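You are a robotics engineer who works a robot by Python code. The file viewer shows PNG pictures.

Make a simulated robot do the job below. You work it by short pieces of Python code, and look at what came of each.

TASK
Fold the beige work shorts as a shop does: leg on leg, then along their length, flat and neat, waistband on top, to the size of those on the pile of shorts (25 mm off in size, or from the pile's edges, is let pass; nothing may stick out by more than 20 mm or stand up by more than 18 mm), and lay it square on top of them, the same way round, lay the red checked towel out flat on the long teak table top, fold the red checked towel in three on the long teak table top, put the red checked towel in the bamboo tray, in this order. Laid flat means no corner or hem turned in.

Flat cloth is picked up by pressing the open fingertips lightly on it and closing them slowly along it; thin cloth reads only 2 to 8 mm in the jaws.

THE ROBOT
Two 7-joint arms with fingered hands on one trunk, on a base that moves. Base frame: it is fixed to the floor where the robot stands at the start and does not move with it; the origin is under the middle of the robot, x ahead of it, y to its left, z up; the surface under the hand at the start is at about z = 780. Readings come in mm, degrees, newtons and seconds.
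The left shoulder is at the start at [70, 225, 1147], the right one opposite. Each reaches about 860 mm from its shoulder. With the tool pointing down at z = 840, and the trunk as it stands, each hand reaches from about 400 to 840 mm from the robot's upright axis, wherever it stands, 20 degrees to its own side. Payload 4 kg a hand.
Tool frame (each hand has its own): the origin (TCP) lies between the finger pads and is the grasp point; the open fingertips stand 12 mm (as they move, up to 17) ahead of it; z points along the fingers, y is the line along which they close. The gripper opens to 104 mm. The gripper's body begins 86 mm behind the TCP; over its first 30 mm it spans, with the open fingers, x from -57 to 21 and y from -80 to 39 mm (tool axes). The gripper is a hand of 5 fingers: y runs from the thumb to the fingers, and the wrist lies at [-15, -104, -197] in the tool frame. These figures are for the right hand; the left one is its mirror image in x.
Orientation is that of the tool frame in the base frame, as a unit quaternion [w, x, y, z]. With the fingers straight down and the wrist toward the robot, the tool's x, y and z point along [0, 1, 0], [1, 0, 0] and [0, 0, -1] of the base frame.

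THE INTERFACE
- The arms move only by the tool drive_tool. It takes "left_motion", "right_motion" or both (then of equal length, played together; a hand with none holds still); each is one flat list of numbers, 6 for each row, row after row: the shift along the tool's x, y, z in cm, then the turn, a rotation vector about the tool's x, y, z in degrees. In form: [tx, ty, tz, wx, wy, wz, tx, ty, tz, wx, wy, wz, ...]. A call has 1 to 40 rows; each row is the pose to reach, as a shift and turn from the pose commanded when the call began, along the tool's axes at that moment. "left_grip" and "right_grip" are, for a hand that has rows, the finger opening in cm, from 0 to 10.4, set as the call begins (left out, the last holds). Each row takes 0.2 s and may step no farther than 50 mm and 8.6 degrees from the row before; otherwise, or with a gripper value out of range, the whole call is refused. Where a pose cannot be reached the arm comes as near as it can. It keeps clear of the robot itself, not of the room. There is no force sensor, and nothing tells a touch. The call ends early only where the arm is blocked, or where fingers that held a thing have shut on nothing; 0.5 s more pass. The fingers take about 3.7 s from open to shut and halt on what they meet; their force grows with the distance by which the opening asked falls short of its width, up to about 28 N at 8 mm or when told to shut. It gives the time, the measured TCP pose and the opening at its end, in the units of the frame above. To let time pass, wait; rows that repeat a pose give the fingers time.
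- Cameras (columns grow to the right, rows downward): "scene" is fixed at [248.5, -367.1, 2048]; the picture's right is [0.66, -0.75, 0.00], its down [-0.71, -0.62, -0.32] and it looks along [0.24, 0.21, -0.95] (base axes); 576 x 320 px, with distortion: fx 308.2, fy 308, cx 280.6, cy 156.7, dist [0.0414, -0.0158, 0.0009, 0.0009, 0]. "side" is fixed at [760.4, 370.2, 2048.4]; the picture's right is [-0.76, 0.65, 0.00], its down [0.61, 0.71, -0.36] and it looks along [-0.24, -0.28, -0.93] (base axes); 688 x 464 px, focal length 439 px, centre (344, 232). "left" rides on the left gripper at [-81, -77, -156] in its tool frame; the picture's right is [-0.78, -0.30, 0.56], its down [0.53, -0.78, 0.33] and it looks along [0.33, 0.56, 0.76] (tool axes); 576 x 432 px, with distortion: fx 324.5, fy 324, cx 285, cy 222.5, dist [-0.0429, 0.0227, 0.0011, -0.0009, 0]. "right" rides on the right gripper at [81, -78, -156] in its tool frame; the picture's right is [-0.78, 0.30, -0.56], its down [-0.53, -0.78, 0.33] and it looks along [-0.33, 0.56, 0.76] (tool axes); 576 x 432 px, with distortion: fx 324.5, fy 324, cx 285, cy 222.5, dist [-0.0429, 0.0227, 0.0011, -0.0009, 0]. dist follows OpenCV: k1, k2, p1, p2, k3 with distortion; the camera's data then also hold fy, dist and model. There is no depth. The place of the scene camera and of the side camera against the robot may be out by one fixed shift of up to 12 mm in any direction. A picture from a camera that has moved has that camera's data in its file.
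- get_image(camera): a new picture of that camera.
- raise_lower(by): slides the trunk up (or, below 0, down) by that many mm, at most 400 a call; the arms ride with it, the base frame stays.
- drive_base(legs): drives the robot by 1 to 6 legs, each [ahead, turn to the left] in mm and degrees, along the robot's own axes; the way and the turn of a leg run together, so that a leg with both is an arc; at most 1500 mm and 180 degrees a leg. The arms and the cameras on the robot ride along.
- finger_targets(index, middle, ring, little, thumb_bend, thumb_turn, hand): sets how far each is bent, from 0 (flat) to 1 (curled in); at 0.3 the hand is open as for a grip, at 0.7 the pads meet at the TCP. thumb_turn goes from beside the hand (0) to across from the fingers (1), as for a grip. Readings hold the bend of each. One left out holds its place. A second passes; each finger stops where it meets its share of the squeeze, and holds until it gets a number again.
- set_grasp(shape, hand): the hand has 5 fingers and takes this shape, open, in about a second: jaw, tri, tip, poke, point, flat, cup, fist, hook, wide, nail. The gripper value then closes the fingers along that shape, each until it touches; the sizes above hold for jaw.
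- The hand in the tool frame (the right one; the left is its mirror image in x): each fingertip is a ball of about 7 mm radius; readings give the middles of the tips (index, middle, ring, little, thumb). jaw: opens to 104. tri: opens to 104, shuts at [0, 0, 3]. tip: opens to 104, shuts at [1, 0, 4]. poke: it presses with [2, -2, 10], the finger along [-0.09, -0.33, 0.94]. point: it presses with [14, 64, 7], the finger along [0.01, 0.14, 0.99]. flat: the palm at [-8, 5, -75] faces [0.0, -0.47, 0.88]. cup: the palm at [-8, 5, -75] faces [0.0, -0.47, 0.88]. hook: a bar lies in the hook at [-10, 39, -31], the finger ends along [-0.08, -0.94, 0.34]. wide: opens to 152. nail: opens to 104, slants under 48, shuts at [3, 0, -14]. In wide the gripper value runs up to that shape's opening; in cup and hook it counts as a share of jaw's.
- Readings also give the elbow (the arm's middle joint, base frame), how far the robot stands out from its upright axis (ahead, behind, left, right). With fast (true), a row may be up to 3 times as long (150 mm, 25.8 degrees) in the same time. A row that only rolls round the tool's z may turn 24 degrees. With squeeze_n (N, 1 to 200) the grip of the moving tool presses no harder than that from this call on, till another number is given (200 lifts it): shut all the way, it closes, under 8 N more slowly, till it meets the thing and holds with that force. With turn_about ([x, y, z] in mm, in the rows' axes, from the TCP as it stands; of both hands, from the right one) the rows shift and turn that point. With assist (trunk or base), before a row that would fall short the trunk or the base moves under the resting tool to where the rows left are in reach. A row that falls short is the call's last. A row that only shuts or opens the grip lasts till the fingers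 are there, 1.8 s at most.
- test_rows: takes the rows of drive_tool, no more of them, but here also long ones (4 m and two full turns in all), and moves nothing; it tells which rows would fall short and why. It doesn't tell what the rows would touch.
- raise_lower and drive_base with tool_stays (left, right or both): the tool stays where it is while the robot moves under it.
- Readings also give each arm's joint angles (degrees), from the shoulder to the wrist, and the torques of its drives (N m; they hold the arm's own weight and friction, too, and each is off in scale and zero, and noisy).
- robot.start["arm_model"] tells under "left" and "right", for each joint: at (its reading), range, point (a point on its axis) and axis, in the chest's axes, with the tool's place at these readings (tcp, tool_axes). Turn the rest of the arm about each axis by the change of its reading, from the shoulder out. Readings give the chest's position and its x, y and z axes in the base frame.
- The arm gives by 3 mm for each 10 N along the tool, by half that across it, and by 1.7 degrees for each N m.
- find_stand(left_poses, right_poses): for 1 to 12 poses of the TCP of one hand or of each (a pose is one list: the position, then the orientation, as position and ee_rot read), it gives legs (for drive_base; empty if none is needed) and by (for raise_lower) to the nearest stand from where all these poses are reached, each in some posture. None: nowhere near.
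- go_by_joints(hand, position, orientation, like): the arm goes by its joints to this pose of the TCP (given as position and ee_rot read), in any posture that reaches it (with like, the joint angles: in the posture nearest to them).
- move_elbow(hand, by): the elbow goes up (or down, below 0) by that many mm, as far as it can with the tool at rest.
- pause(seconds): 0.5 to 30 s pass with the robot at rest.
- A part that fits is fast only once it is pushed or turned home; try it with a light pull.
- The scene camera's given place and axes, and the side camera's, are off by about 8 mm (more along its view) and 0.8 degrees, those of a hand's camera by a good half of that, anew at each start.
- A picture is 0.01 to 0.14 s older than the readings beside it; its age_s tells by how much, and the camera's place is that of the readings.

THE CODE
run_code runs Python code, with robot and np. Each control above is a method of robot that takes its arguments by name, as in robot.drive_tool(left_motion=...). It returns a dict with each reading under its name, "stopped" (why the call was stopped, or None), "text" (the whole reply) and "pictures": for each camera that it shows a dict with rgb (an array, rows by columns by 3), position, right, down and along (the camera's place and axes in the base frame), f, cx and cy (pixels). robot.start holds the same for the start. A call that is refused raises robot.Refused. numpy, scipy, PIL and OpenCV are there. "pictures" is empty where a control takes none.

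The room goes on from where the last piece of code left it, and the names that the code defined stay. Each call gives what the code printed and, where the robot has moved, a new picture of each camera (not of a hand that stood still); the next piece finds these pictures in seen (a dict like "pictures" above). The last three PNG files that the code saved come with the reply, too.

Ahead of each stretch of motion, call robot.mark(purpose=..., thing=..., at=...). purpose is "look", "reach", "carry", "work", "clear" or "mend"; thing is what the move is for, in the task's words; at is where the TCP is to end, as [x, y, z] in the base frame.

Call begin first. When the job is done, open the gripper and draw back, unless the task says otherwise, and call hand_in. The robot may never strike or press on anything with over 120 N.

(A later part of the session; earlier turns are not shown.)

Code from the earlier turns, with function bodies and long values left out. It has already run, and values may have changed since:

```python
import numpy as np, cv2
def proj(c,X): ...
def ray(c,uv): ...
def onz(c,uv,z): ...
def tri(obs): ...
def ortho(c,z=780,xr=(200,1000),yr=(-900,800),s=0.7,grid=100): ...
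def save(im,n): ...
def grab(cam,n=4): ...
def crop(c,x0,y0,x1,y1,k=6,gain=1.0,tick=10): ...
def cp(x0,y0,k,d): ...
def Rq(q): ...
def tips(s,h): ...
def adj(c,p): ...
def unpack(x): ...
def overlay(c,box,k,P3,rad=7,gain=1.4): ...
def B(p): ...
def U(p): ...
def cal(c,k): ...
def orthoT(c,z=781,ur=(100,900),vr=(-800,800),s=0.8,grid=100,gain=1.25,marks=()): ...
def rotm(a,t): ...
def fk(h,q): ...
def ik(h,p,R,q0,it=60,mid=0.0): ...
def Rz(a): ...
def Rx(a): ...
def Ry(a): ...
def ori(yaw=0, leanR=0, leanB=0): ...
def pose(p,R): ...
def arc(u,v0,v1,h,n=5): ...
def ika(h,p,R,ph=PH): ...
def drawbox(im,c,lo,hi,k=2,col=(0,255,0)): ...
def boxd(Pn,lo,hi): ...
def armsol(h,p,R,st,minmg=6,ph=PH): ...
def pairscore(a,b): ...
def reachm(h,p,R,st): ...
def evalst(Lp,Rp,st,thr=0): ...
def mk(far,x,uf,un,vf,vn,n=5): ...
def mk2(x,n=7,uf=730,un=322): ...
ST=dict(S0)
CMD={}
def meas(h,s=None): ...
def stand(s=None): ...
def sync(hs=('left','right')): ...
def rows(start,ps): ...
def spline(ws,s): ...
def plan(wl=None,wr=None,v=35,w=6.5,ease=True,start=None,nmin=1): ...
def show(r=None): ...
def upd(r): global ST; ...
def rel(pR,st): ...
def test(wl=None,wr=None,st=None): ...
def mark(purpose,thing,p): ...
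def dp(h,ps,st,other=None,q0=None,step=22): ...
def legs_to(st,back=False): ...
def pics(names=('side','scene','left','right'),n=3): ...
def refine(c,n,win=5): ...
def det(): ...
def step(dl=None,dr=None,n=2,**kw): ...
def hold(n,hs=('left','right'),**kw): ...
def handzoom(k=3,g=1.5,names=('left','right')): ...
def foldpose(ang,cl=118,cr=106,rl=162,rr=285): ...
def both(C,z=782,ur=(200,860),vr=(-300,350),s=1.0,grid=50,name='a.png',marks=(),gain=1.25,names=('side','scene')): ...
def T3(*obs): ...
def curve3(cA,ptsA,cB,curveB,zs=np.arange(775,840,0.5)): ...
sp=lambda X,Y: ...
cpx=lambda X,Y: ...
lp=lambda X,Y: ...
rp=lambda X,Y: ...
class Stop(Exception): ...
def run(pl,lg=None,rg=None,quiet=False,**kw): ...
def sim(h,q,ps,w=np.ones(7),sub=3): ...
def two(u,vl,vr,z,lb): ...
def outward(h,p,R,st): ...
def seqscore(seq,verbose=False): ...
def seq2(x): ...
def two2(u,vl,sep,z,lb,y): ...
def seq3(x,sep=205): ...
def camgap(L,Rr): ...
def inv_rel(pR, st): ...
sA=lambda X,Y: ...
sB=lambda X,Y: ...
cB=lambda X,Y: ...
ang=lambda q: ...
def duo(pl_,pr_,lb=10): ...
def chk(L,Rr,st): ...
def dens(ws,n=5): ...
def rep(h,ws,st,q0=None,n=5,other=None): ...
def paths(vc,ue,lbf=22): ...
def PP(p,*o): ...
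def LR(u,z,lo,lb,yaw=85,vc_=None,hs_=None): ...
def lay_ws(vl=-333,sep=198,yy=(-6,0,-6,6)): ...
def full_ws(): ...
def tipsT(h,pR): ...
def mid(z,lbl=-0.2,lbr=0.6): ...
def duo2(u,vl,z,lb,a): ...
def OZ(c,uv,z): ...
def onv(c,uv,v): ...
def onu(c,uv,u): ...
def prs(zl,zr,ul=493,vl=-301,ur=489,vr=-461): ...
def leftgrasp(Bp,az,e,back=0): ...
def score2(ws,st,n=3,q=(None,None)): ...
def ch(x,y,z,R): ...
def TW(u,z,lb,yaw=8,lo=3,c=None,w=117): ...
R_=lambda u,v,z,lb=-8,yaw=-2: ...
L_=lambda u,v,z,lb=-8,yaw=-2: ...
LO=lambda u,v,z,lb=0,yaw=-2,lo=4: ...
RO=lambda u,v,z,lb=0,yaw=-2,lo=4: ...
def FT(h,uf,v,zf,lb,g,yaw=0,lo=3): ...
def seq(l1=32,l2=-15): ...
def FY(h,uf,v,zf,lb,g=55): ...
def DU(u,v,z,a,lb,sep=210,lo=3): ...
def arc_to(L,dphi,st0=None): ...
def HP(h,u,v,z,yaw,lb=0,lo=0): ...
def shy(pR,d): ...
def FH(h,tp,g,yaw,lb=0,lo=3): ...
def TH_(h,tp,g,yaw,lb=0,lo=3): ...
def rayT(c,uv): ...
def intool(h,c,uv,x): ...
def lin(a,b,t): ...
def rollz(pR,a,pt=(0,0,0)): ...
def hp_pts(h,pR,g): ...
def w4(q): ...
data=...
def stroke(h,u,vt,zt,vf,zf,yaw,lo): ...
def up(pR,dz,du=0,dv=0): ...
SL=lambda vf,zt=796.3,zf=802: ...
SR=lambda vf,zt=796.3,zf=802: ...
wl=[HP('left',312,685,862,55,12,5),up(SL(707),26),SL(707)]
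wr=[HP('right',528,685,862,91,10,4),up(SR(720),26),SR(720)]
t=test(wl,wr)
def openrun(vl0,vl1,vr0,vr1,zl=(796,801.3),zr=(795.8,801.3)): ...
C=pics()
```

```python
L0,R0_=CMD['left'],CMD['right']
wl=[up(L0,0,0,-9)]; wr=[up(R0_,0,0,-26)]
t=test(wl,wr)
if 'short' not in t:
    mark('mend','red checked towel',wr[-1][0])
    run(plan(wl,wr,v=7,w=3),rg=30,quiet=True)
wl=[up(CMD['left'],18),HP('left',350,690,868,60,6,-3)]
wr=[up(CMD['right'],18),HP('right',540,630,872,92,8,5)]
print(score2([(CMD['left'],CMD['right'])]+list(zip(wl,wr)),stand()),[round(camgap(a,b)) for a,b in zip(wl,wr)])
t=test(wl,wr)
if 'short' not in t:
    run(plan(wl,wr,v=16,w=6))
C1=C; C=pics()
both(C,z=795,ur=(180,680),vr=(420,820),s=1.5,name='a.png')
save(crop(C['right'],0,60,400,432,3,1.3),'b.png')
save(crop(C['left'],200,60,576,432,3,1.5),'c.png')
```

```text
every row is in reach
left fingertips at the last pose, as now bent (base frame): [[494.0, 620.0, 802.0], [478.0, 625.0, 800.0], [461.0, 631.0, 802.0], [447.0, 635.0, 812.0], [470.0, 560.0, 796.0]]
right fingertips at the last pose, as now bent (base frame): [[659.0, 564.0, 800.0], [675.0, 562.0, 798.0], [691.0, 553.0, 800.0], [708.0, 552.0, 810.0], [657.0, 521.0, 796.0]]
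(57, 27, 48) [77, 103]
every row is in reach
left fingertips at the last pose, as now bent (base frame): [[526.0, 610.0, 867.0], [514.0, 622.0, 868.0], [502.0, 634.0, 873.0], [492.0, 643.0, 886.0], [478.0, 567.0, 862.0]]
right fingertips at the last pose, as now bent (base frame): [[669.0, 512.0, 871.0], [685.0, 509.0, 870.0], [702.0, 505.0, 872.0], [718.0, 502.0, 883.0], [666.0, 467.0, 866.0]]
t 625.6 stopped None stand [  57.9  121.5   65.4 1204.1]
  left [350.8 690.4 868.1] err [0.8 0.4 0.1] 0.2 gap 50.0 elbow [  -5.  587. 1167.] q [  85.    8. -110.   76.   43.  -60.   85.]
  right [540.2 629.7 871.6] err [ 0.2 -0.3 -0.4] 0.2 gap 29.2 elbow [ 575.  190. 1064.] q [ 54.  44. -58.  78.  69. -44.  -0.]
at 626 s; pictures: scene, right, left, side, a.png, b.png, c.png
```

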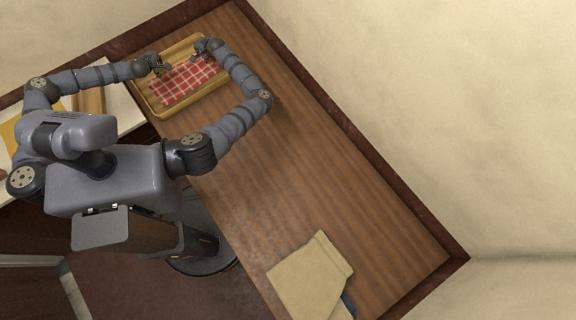

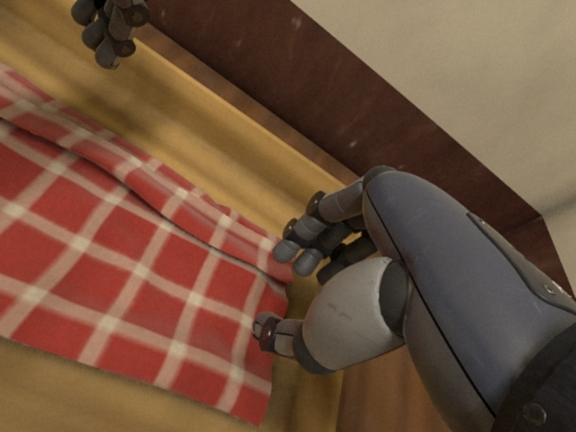

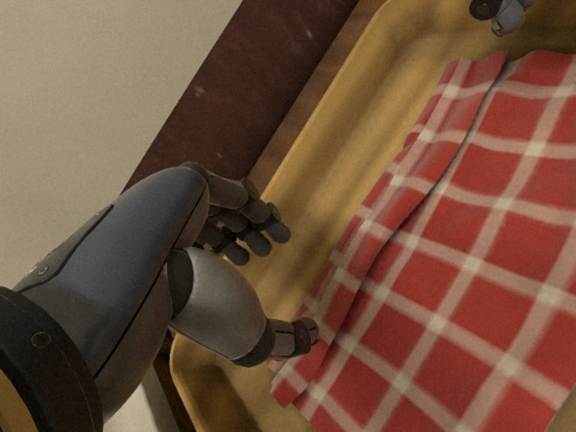

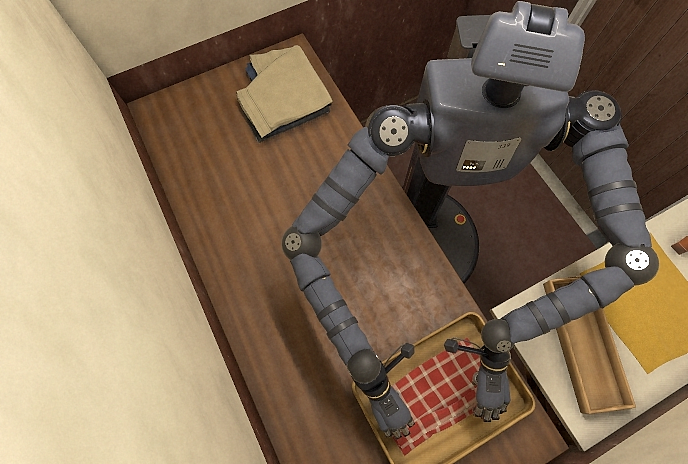

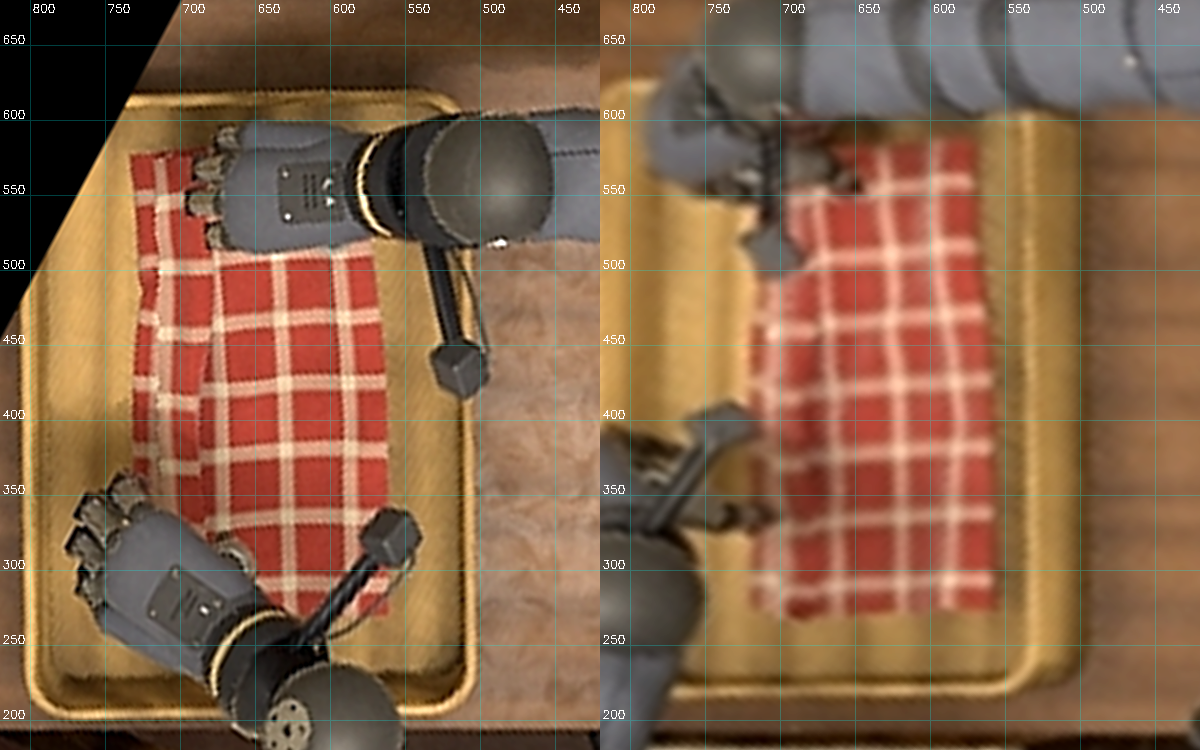

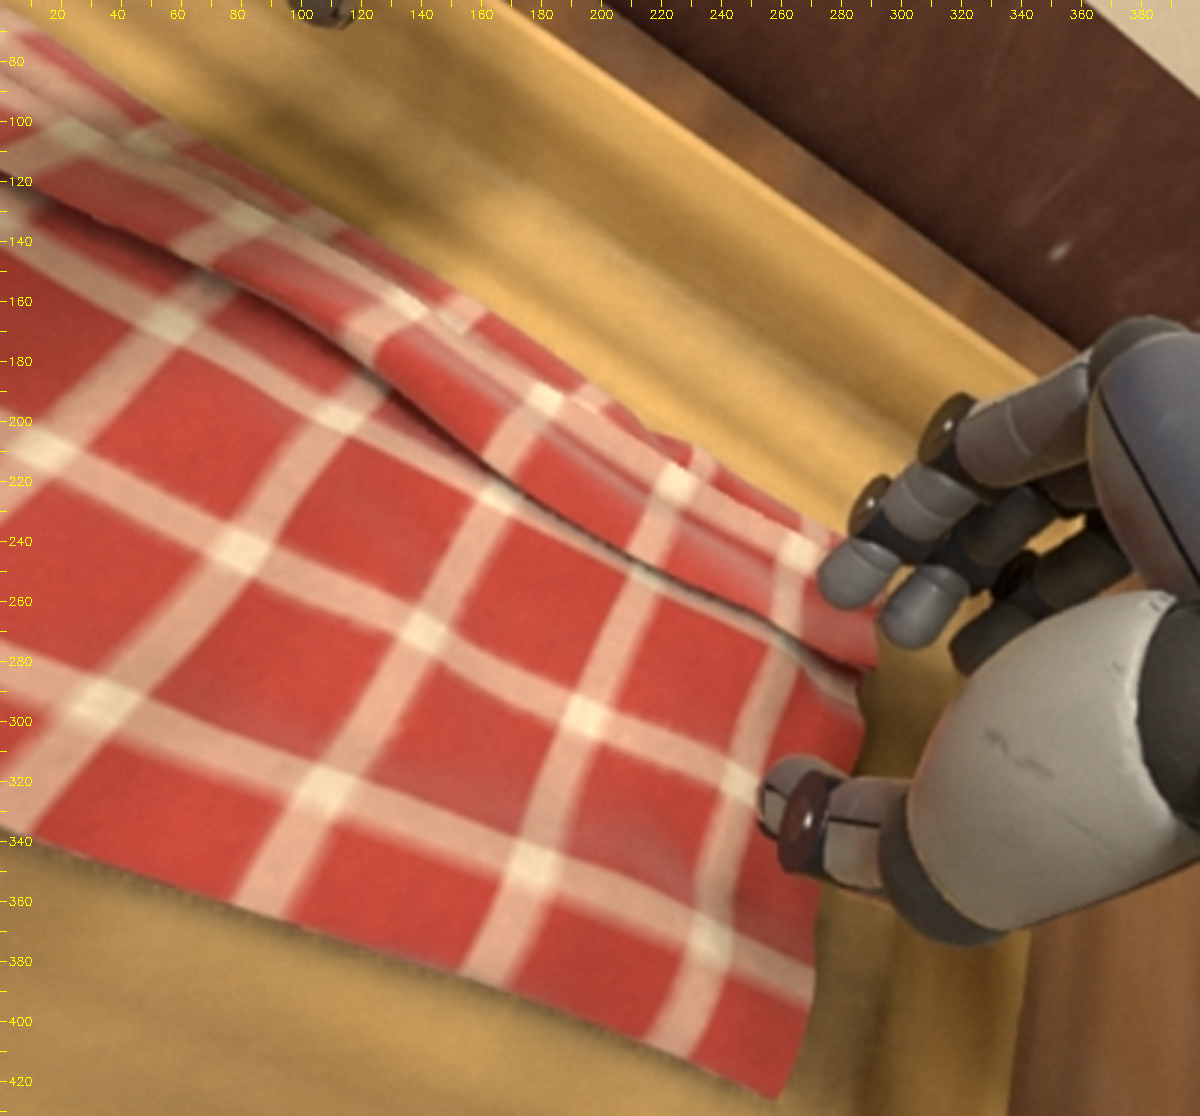

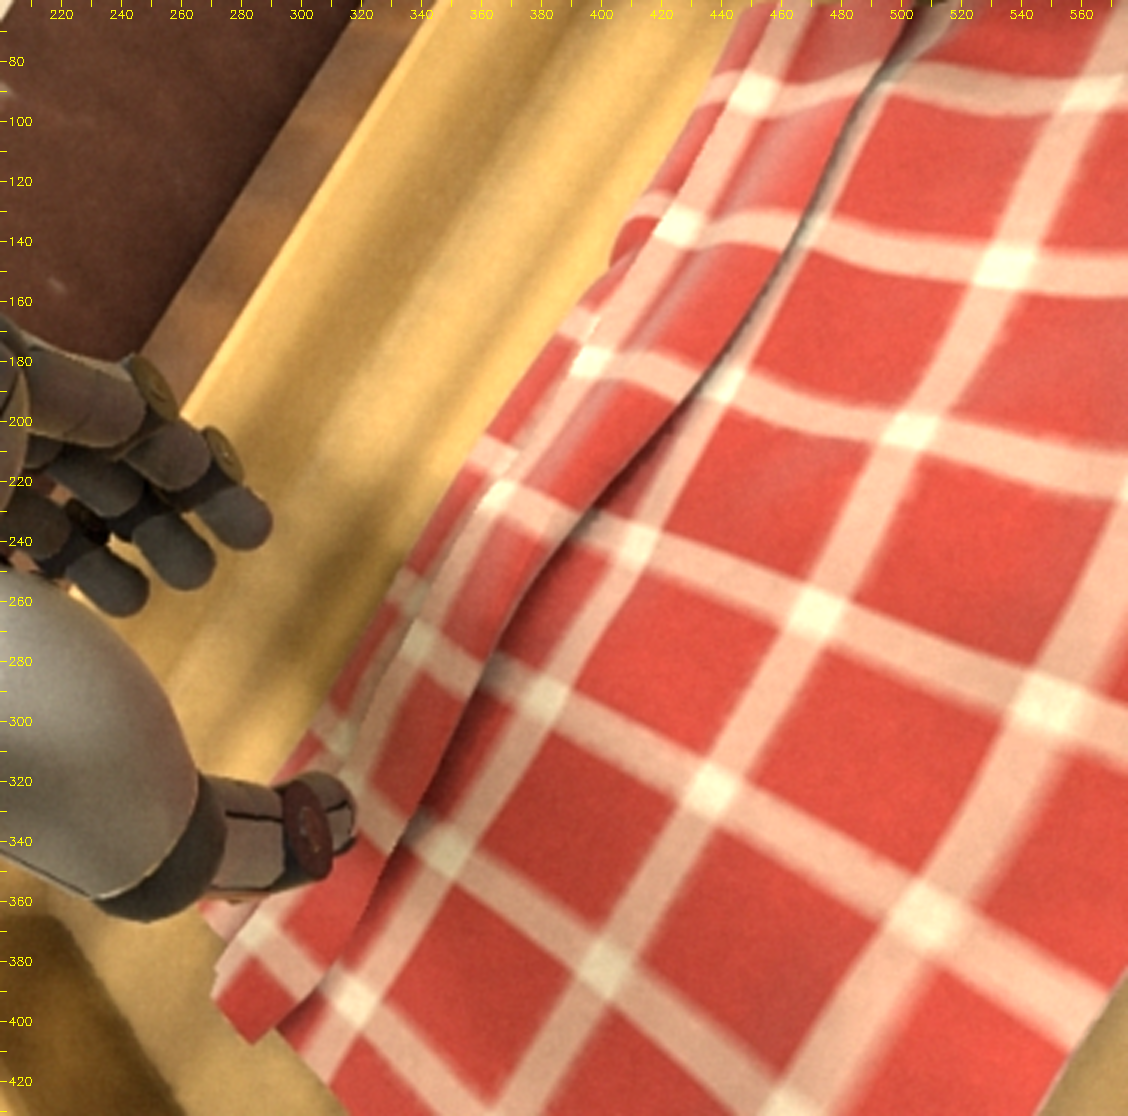

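```python
Lp={'h7':(450,92),'h6':(425,135),'h5':(397,179),'h4':(366,224),'h3':(339,273),'3-5':(440,189),'3-4':(412,241),'3-3':(381,292),'4-5':(503,203),'4-4':(471,264),'5-4':(548,295),'5-3':(509,366),'n4':(389,232),'n5':(431,186)}
Rp={'h7':(266,244),'h6':(224,220),'h5':(182,192),'h4':(135,161),'h3':(83,133),'3-5':(165,226),'3-4':(113,198),'3-3':(58,167),'4-5':(140,271),'4-4':(80,244),'5-4':(33,295),'5-3':None,'n4':(119,180),'n5':(165,215)}
for k in Lp:
    if Rp[k]: print(k,end=' '); T3((C['left'],Lp[k]),(C['right'],Rp[k]))
    else: print(k,OZ(C['left'],Lp[k],800))
for nm,uv,z in [('e3',(333,270),796),('e4',(361,221),796),('e5',(391,177),795),('e6',(419,132),794),('e7',(443,90),793),('e2',(314,318),796)]: print(nm,OZ(C['left'],uv,z).round(1))
save(crop(C['left'],290,130,450,340,5,1.6),'c.png')
```

```text
h7 [543.6 713.5 787.9] [0.5, 0.5]
h6 [498.1 707.4 794. ] [0.1, 0.1]
h5 [455.5 706.5 796.9] [0.6, 0.6]
h4 [412.1 705.8 800.6] [0.2, 0.2]
h3 [368.7 704.9 797.3] [0.2, 0.2]
3-5 [460.  673.2 792. ] [0.1, 0.1]
3-4 [417.1 670.8 792.2] [0.4, 0.4]
3-3 [374.3 670.2 791.8] [0.4, 0.4]
4-5 [464.  631.5 792.1] [0.5, 0.5]
4-4 [420.8 630.  787.5] [0.4, 0.4]
5-4 [422.1 587.2 794.1] [0.8, 0.8]
5-3 [379.3 585.2 800. ]
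n4 [413.8 683.1 801.4] [1.2, 1.2]
n5 [456.1 674.4 803.4] [0.0, 0.0]
e3 [367.8 711.9 796. ]
e4 [413.  714.2 796. ]
e5 [455.9 713.  795. ]
e6 [499.5 713.7 794. ]
e7 [540.9 716.2 793. ]
e2 [328.5 702.8 796. ]
at 626 s; pictures: c.png
```

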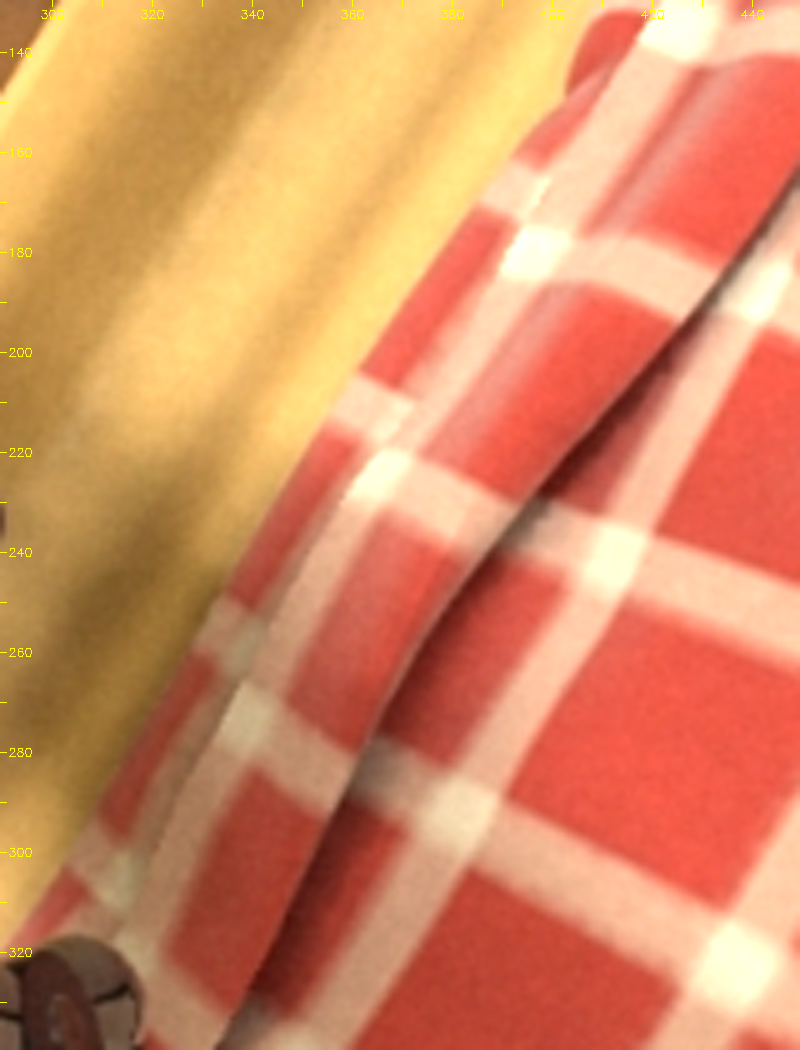

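```python
def AN(u,v,z,yaw=5,lb=24,lo=-6): return TH_('left',(u,v,z),10,yaw,lb,lo)
def RL(u,v,z,lb=5,lo=2,yaw=90): return HP('right',u,v,z+3.7,yaw,lb,lo)
wl=[HP('left',430,705,850,25,17,-5),AN(478,708,818),AN(478,708,794.8)]
wr=[HP('right',505,605,850,91,7,4),RL(478,600,820),RL(478,600,799)]
print(score2([(CMD['left'],CMD['right'])]+list(zip(wl,wr))+[(wl[-1],RL(478,552,795))],stand()),[round(camgap(a,b)) for a,b in zip(wl,wr)])
t=test(wl,wr)
if 'short' not in t:
    mark('mend','red checked towel',wl[-1][0])
    run(plan(wl[:2],wr[:2],v=25,w=7),lg=10,rg=0)
C1=C; C=pics()
im=crop(C['left'],200,180,400,380,4,1.5)
def dot(im,c,p,x0,y0,k,col=(0,255,0)):
    uv=np.ravel(proj(c,np.array([B(np.array(p,float))]))); cv2.circle(im,(int((uv[0]-x0+.5)*k),int((uv[1]-y0+.5)*k)),4,col,-1)
dot(im,C['left'],(478,708,793),200,180,4)
im2=crop(C['right'],100,30,380,380,3,1.3); dot(im2,C['right'],(478,708,793),100,30,3); dot(im2,C['right'],(478,600,795),100,30,3)
save(im,'b.png'); save(im2,'c.png')
```

```text
(-99, 87, -18) [102, 109, 110]
left hand would fall short: row 3 (row 3: joint 3 at its end (1 is at the shoulder); short by 25.0 mm and 0.0 degrees; the last pose is in reach with the trunk moved by -50.0 mm; with assist the robot looks for a place from which the rows are in reach)
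left fingertips at the last pose, as now bent (base frame): [[669.0, 567.0, 812.0], [671.0, 584.0, 813.0], [672.0, 601.0, 819.0], [669.0, 614.0, 832.0], [611.0, 582.0, 787.0]]
right fingertips at the last pose, as now bent (base frame): [[602.0, 497.0, 800.0], [619.0, 493.0, 800.0], [636.0, 489.0, 803.0], [651.0, 486.0, 815.0], [598.0, 451.0, 797.0]]
at 626 s; pictures: scene, side, b.png, c.png
```

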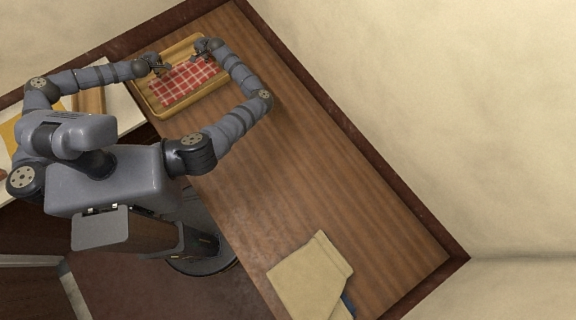

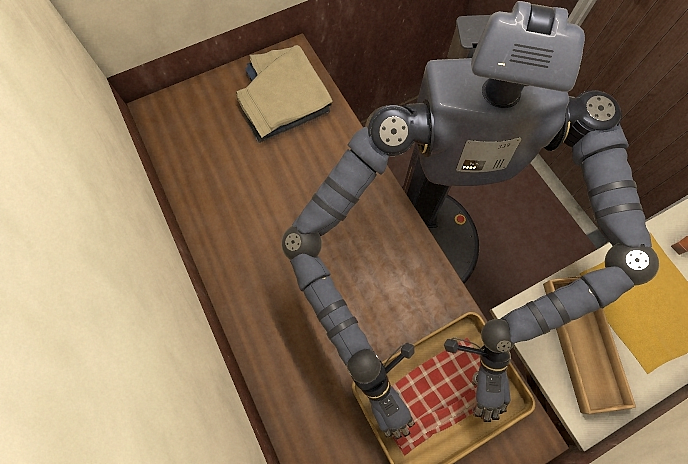

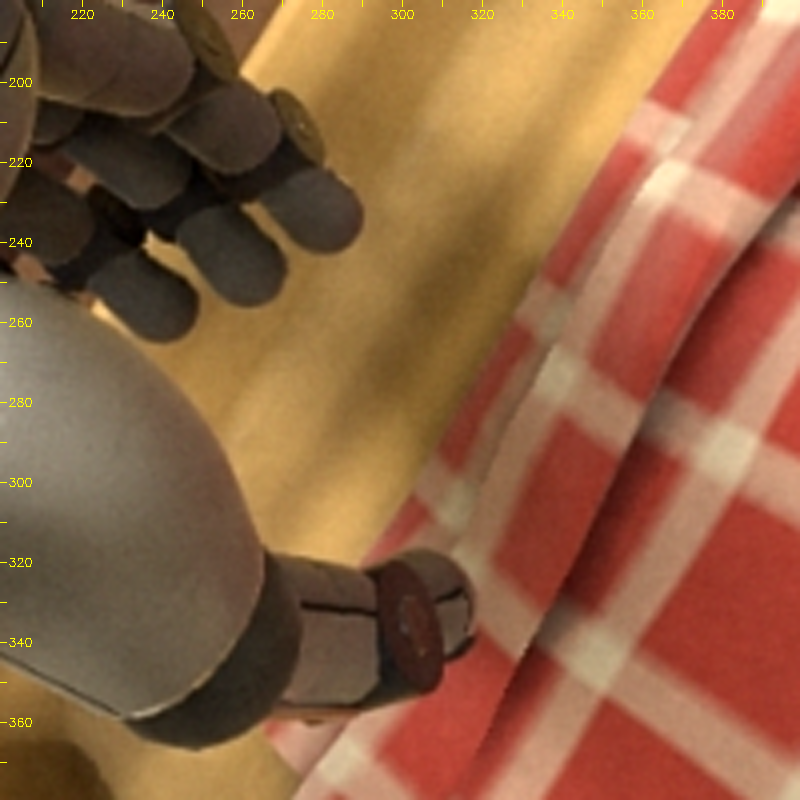

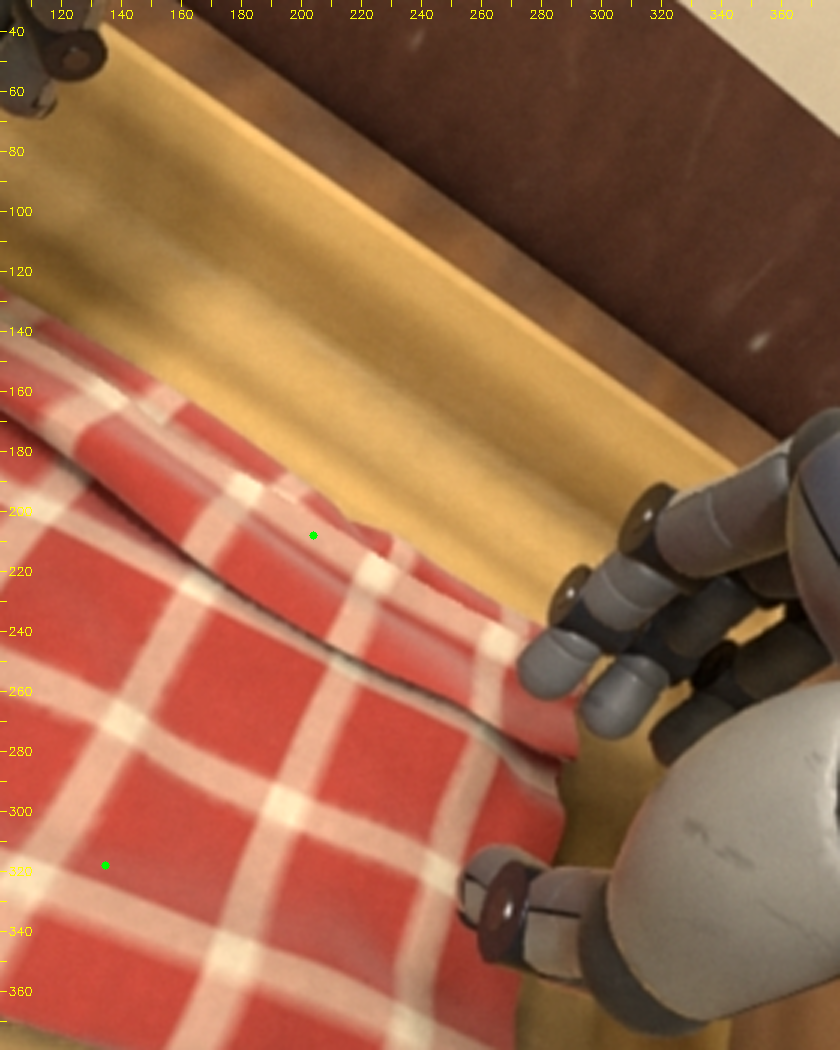

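```python
for u in (462,472):
  for yaw,lb,lo in [(5,35,0),(15,30,0),(20,35,0),(30,30,0),(30,35,8),(20,30,8),(10,30,10)]:
    w=AN(u,708,794.8,yaw,lb,lo); r_=RL(u,600,796)
    P=hp_pts('left',w,10)
    print(u,yaw,lb,lo,round(reachm('left',*w,stand())),score2([(w,r_),(w,r_)],stand(),n=1),round(camgap(w,r_)),(w[0]+w[1]@[-81,-77,-156]).round(0),P[[1,2,3,4]].round(0).tolist())
```

```text
462 5 35 0 -19 (-99, 88, -19) 137 [326. 615. 888.] [[482.0, 721.0, 808.0], [479.0, 737.0, 812.0], [472.0, 751.0, 824.0], [469.0, 757.0, 849.0]]
462 15 30 0 0 (31, 21, 0) 106 [353. 595. 900.] [[481.0, 724.0, 806.0], [475.0, 740.0, 810.0], [467.0, 753.0, 823.0], [465.0, 758.0, 848.0]]
462 20 35 0 8 (32, 20, 8) 102 [355. 583. 888.] [[478.0, 726.0, 808.0], [471.0, 740.0, 812.0], [461.0, 752.0, 824.0], [456.0, 757.0, 849.0]]
462 30 30 0 17 (36, 16, 17) 80 [386. 570. 900.] [[476.0, 729.0, 806.0], [467.0, 742.0, 810.0], [455.0, 752.0, 823.0], [452.0, 757.0, 848.0]]
462 30 35 8 10 (30, 28, 10) 96 [362. 583. 896.] [[476.0, 728.0, 807.0], [467.0, 742.0, 809.0], [455.0, 755.0, 819.0], [449.0, 761.0, 843.0]]
462 20 30 8 -6 (26, 29, -6) 112 [351. 606. 909.] [[480.0, 726.0, 805.0], [474.0, 741.0, 807.0], [465.0, 756.0, 817.0], [462.0, 764.0, 842.0]]
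462 10 30 10 -32 (-99, 88, -32) 141 [332. 632. 911.] [[483.0, 723.0, 805.0], [480.0, 739.0, 806.0], [474.0, 755.0, 816.0], [472.0, 765.0, 840.0]]
472 5 35 0 -25 (-99, 88, -25) 137 [336. 615. 888.] [[492.0, 721.0, 808.0], [489.0, 737.0, 812.0], [482.0, 751.0, 824.0], [479.0, 757.0, 849.0]]
472 15 30 0 -7 (23, 21, -7) 106 [363. 595. 900.] [[491.0, 724.0, 806.0], [485.0, 740.0, 810.0], [477.0, 753.0, 823.0], [475.0, 758.0, 848.0]]
472 20 35 0 2 (30, 20, 2) 102 [365. 583. 888.] [[488.0, 726.0, 808.0], [481.0, 740.0, 812.0], [471.0, 752.0, 824.0], [466.0, 757.0, 849.0]]
472 30 30 0 11 (31, 16, 11) 80 [396. 570. 900.] [[486.0, 729.0, 806.0], [477.0, 742.0, 810.0], [465.0, 752.0, 823.0], [462.0, 757.0, 848.0]]
472 30 35 8 4 (30, 28, 4) 96 [372. 583. 896.] [[486.0, 728.0, 807.0], [477.0, 742.0, 809.0], [465.0, 755.0, 819.0], [459.0, 761.0, 843.0]]
472 20 30 8 -13 (-99, 88, -13) 112 [361. 606. 909.] [[490.0, 726.0, 805.0], [484.0, 741.0, 807.0], [475.0, 756.0, 817.0], [472.0, 764.0, 842.0]]
472 10 30 10 -38 (-99, 88, -38) 141 [342. 632. 911.] [[493.0, 723.0, 805.0], [490.0, 739.0, 806.0], [484.0, 755.0, 816.0], [482.0, 765.0, 840.0]]
at 626 s; pictures: none, as the robot has not moved
```

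```python
AN=lambda u,v,z: TH_('left',(u,v,z),10,22,35,3)
wl=[HP('left',425,700,852,38,22,0),AN(466,708,815),AN(466,708,794.8)]
wr=[HP('right',500,605,850,91,7,4),RL(466,600,818),RL(466,600,799)]
print(score2([(CMD['left'],CMD['right'])]+list(zip(wl,wr))+[(wl[-1],RL(466,552,795))],stand()),[round(camgap(a,b)) for a,b in zip(wl,wr)])
t=test(wl,wr)
if 'short' not in t:
    mark('mend','red checked towel',wl[-1][0])
    run(plan(wl[:2],wr[:2],v=25,w=7),lg=10,rg=0)
C1=C; C=pics()
im=crop(C['left'],200,180,400,380,4,1.5)
dot(im,C['left'],(466,708,793),200,180,4)
im2=crop(C['right'],100,30,380,380,3,1.3); dot(im2,C['right'],(466,708,793),100,30,3); dot(im2,C['right'],(466,600,795),100,30,3)
save(im,'b.png'); save(im2,'c.png')
```

```text
(32, 23, 4) [84, 104, 105]
every row is in reach
left fingertips at the last pose, as now bent (base frame): [[655.0, 581.0, 820.0], [653.0, 598.0, 819.0], [649.0, 615.0, 823.0], [641.0, 629.0, 832.0], [601.0, 579.0, 784.0]]
right fingertips at the last pose, as now bent (base frame): [[591.0, 500.0, 801.0], [607.0, 496.0, 800.0], [624.0, 492.0, 803.0], [639.0, 489.0, 815.0], [586.0, 454.0, 797.0]]
t 628.5 stopped None stand [  57.9  121.5   65.4 1204. ]
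  left [475.5 711.4 825.5] err [ 1.3 -0.1  0.6] 0.3 gap 8.6 elbow [  25.  525. 1035.] q [ 59.  -1. -81.  38. -19.   5.  83.]
  right [466.4 599.9 821.6] err [ 0.4 -0.1 -0.1] 0.2 gap 0.0 elbow [ 561.  178. 1033.] q [ 46.  42. -61.  91.  46. -47.  23.]
at 629 s; pictures: scene, right, left, side, b.png, c.png
```

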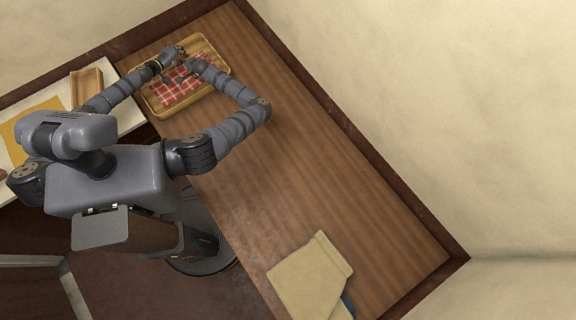

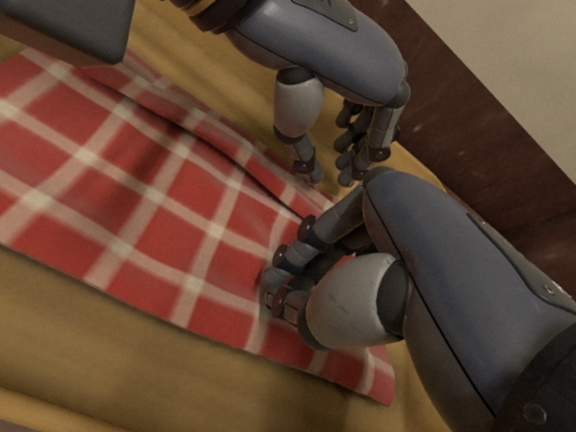

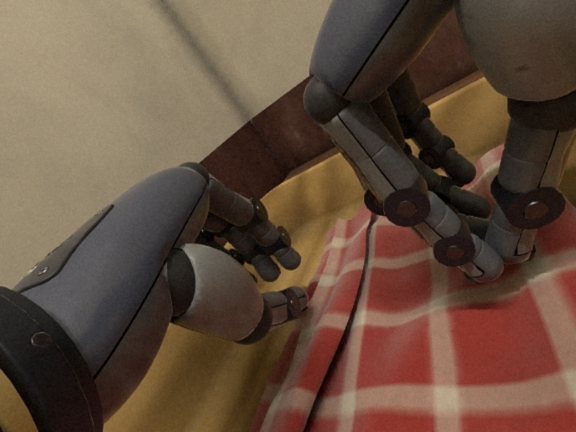

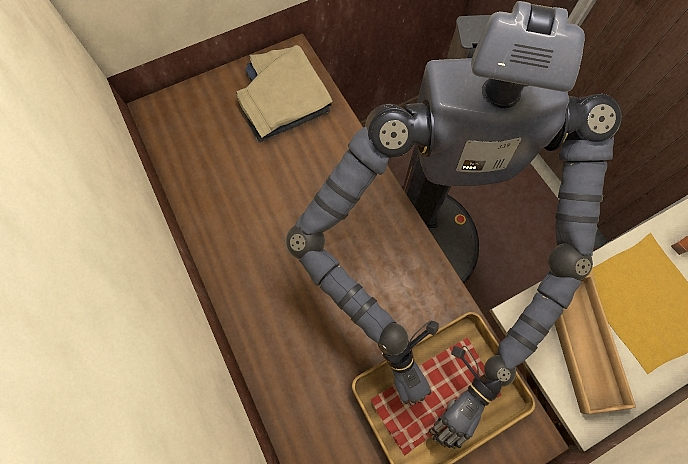

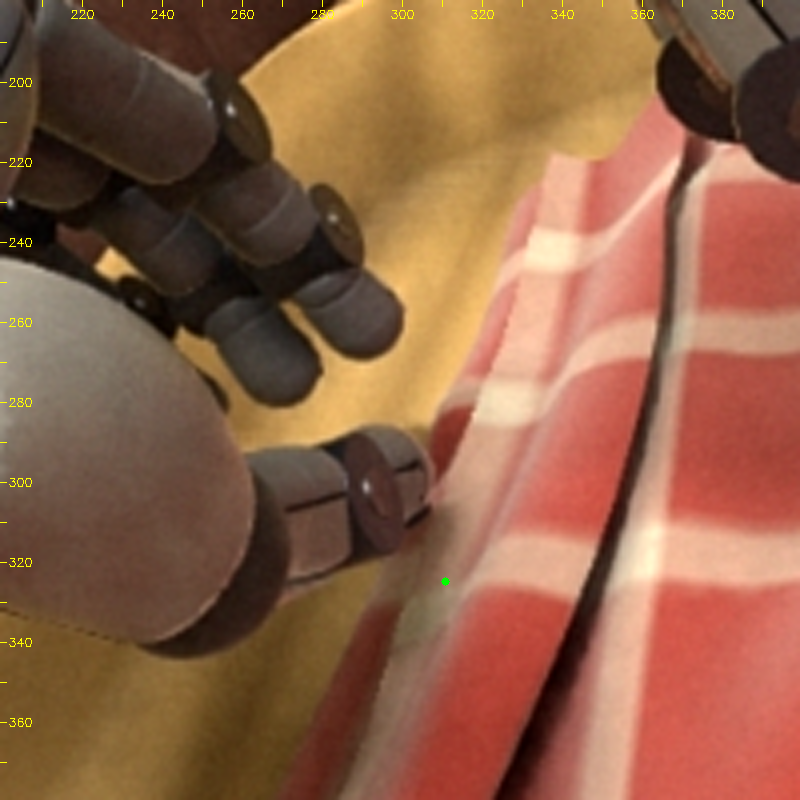

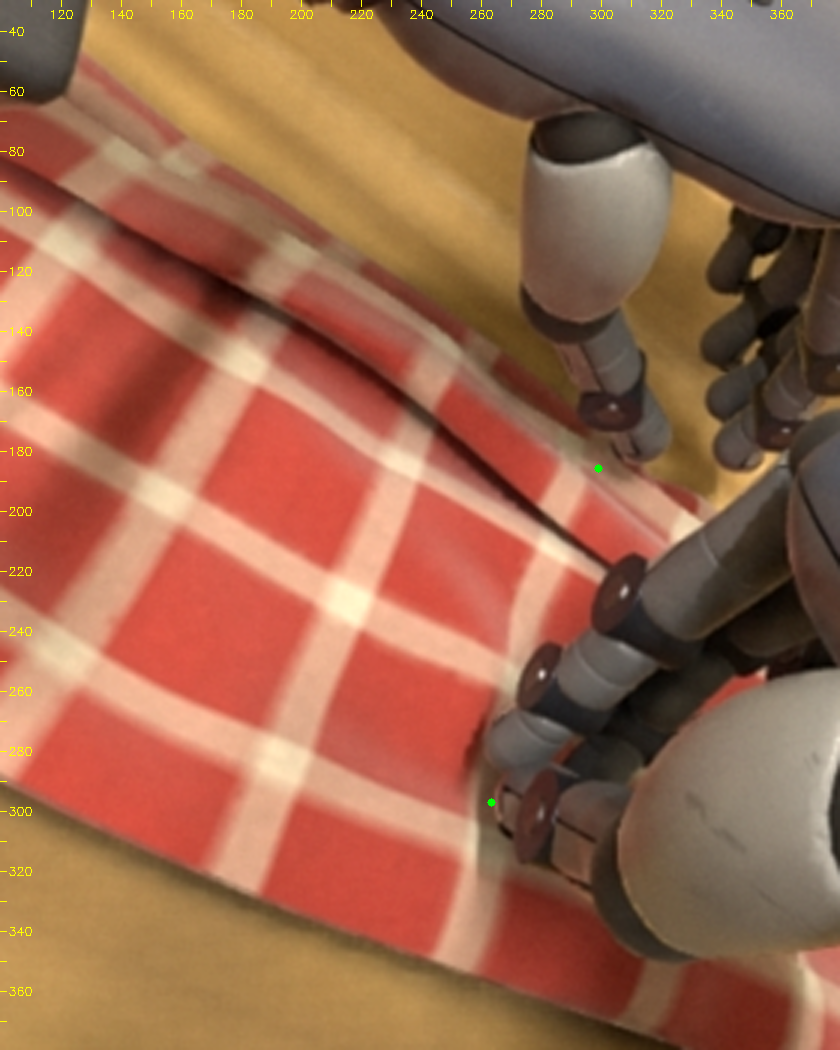

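```python
run(plan([AN(467,709,794.3)],[RL(466,600,796)],v=6,w=3))
print(tipsT('left',meas('left')).round(1)[4],tipsT('right',meas('right')).round(1))
C2=pics(('left','right'))
run(plan(None,[RL(466,578,795.5)],v=5,w=3))
print(tipsT('left',meas('left')).round(1)[4],tipsT('right',meas('right')).round(1))
C1=C; C=pics()
save(np.hstack([crop(C2['left'],250,150,576,432,2,1.6),crop(C['left'],250,150,576,432,2,1.6)]),'b.png')
save(np.hstack([crop(C2['right'],60,30,420,420,2,1.3),crop(C['right'],60,30,420,420,2,1.3)]),'c.png')
both(C,z=795,ur=(180,680),vr=(420,820),s=1.5,name='a.png')
```

```text
t 630.0 stopped None stand [  57.5  121.1   65.4 1203.8]
  left [475.8 712.4 805.9] err [ 0.6 -0.1  1.7] 0.2 gap 9.0 elbow [  41.  507. 1025.] q [ 56.  -5. -74.  29. -21.  10.  77.]
  right [466.6 599.8 800.2] err [ 0.6 -0.2  0.5] 0.3 gap 0.0 elbow [ 558.  179. 1028.] q [ 45.  42. -63.  89.  45. -44.  23.]
[468.6 709.  797.1] [[459.3 604.5 795.6]
 [473.2 601.7 797.1]
 [494.4 600.4 798.7]
 [510.4 600.8 810.8]
 [466.1 599.3 798.8]]
t 635.6 stopped None stand [  57.3  120.8   65.4 1203.8]
  left [476.6 712.  807.2] err [ 1.4 -0.5  3. ] 0.2 gap 9.2 elbow [  41.  507. 1026.] q [ 56.  -5. -74.  30. -21.  10.  77.]
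  right [466.3 578.5 800.1] err [0.3 0.5 0.9] 0.4 gap 0.0 elbow [ 565.  159. 1030.] q [ 43.  45. -62.  93.  43. -44.  25.]
[468.6 708.6 798. ] [[458.9 583.9 796.1]
 [472.8 581.1 796.2]
 [494.1 579.  798.7]
 [510.1 579.4 810.8]
 [465.1 579.2 799.1]]
at 643 s; pictures: scene, right, left, side, b.png, c.png, a.png
```

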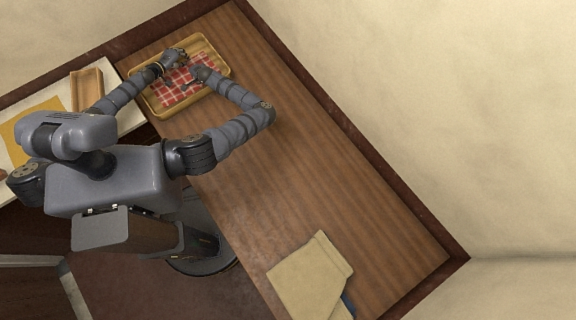

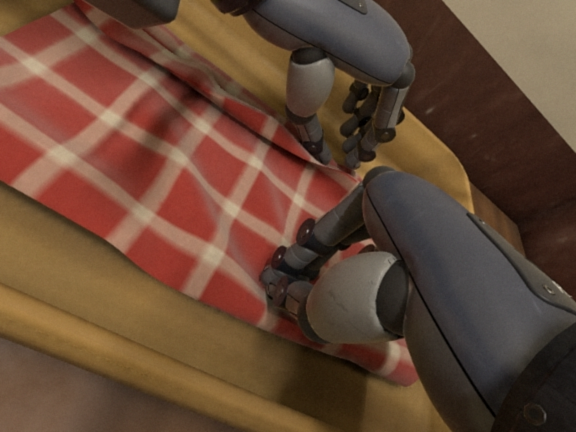

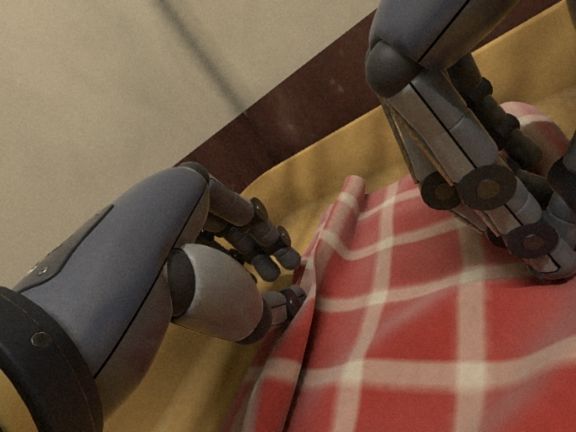

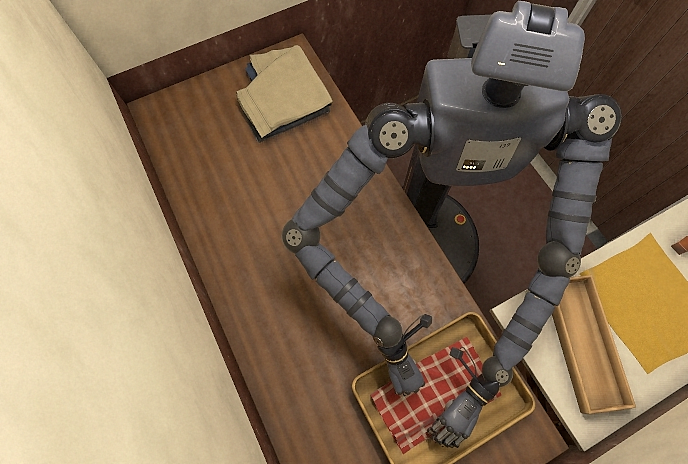

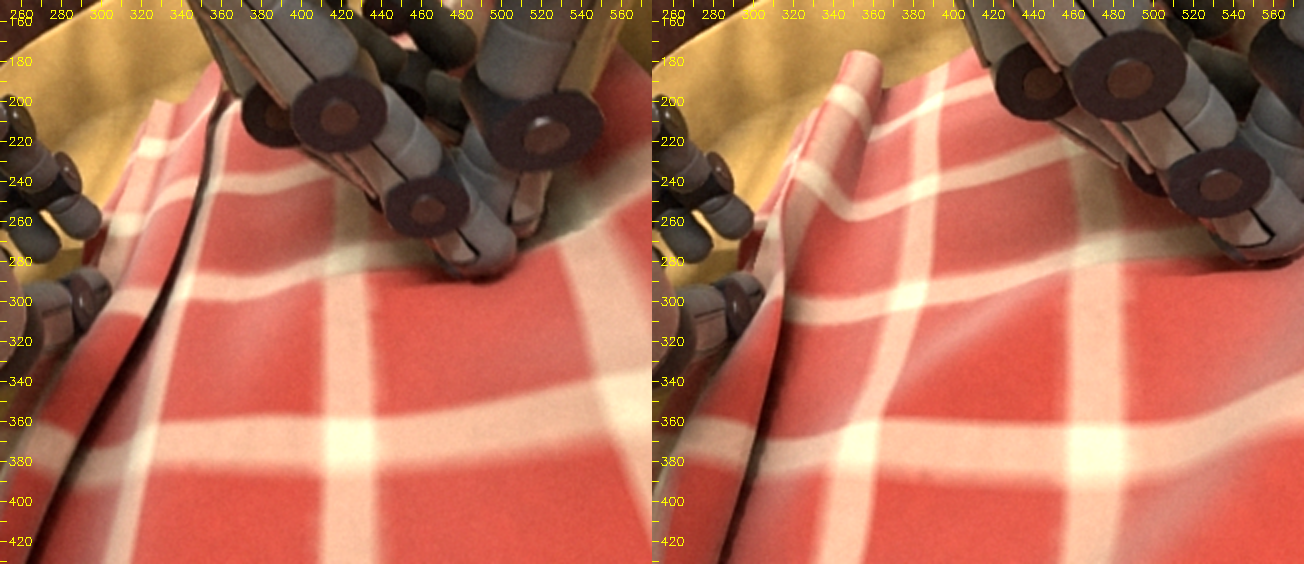

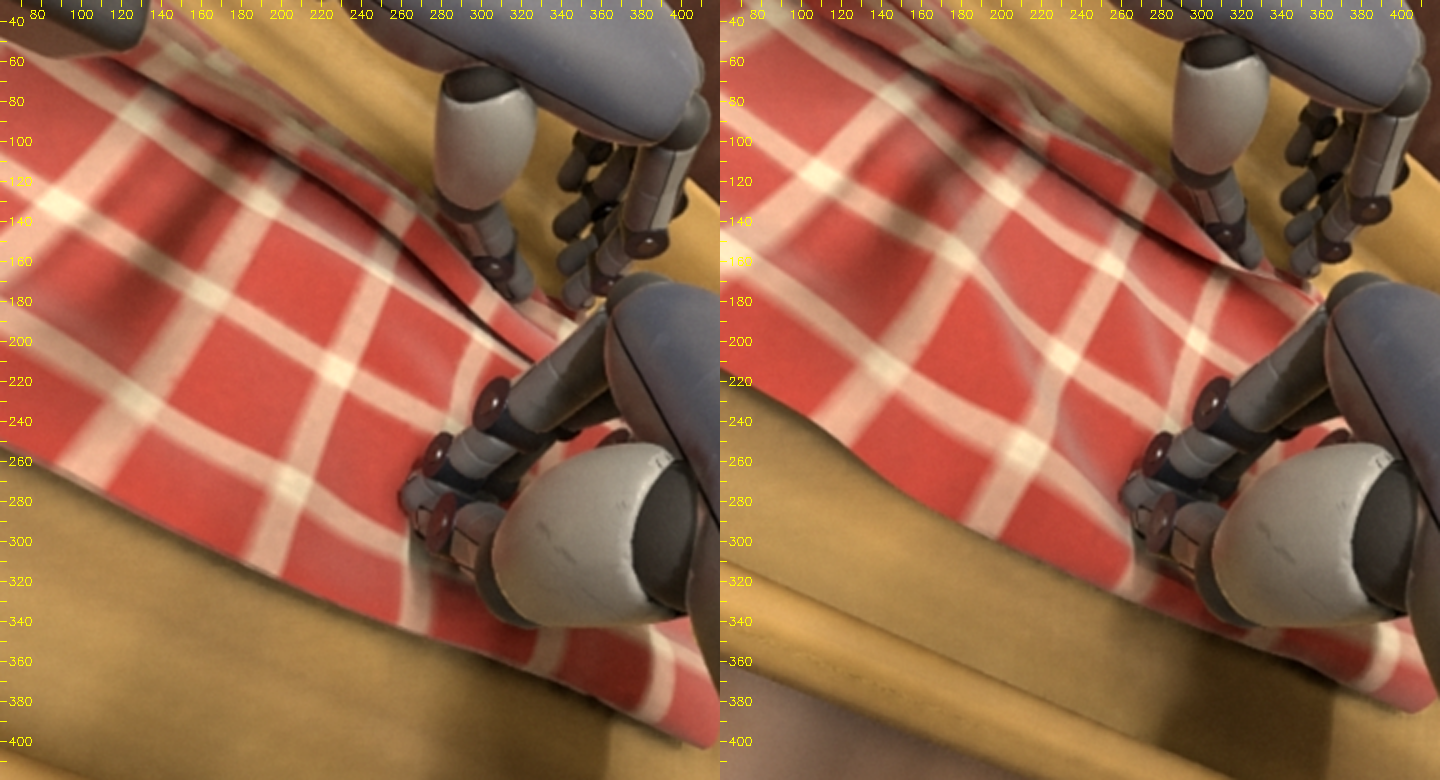

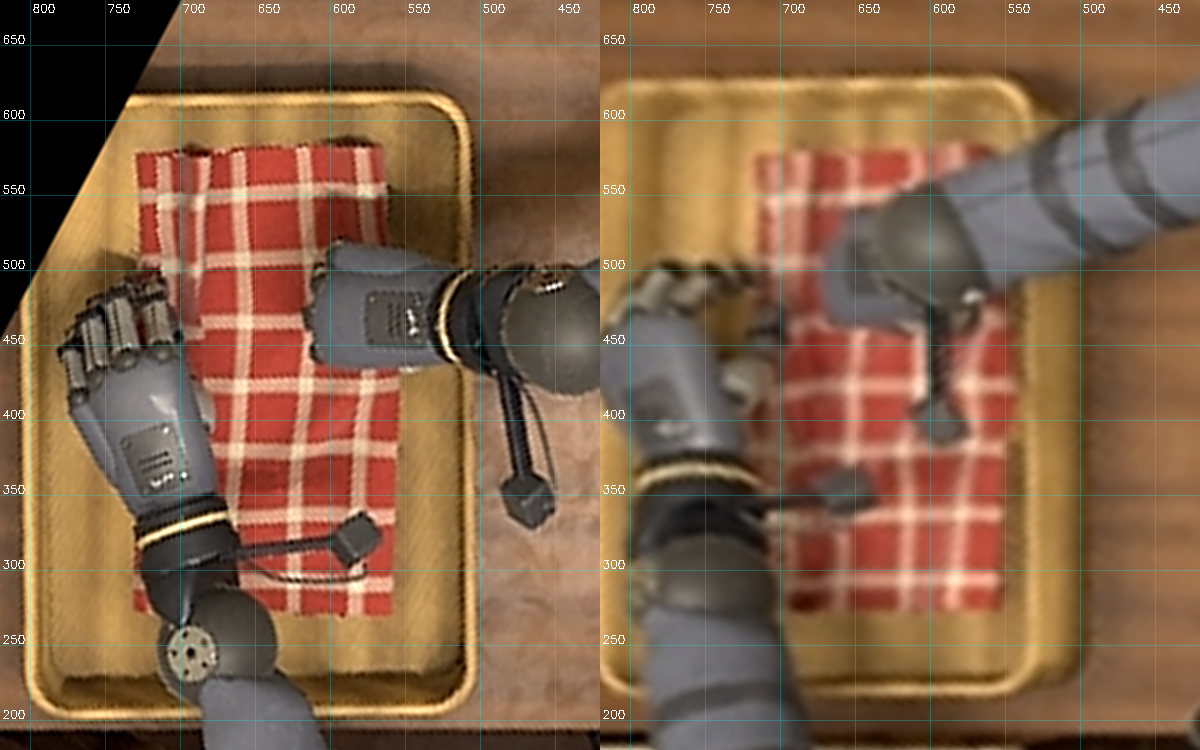

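```python
run(plan(None,[RL(466,554,794.8)],v=5,w=3))
print(tipsT('left',meas('left')).round(1)[4],tipsT('right',meas('right')).round(1))
C1=C; C=pics()
save(crop(C['left'],200,100,576,432,3,1.6),'b.png')
save(crop(C['right'],0,0,460,420,2,1.3),'c.png')
both(C,z=795,ur=(180,680),vr=(420,820),s=1.5,name='a.png')
```

```text
t 646.5 stopped None stand [  57.2  120.7   65.4 1203.7]
  left [476.3 711.5 806.9] err [ 1.1 -1.   2.7] 0.2 gap 9.7 elbow [  41.  507. 1025.] q [ 56.  -5. -74.  30. -21.  10.  77.]
  right [466.1 553.4 799.7] err [ 0.1 -0.6  1.2] 0.3 gap 0.0 elbow [ 571.  137. 1033.] q [ 40.  48. -61.  98.  42. -43.  27.]
[468.3 708.1 797.7] [[458.6 558.7 795.7]
 [472.6 555.9 795.8]
 [493.9 553.9 798.3]
 [509.8 554.2 810.4]
 [464.9 554.1 798.7]]
at 647 s; pictures: scene, right, side, b.png, c.png, a.png
```

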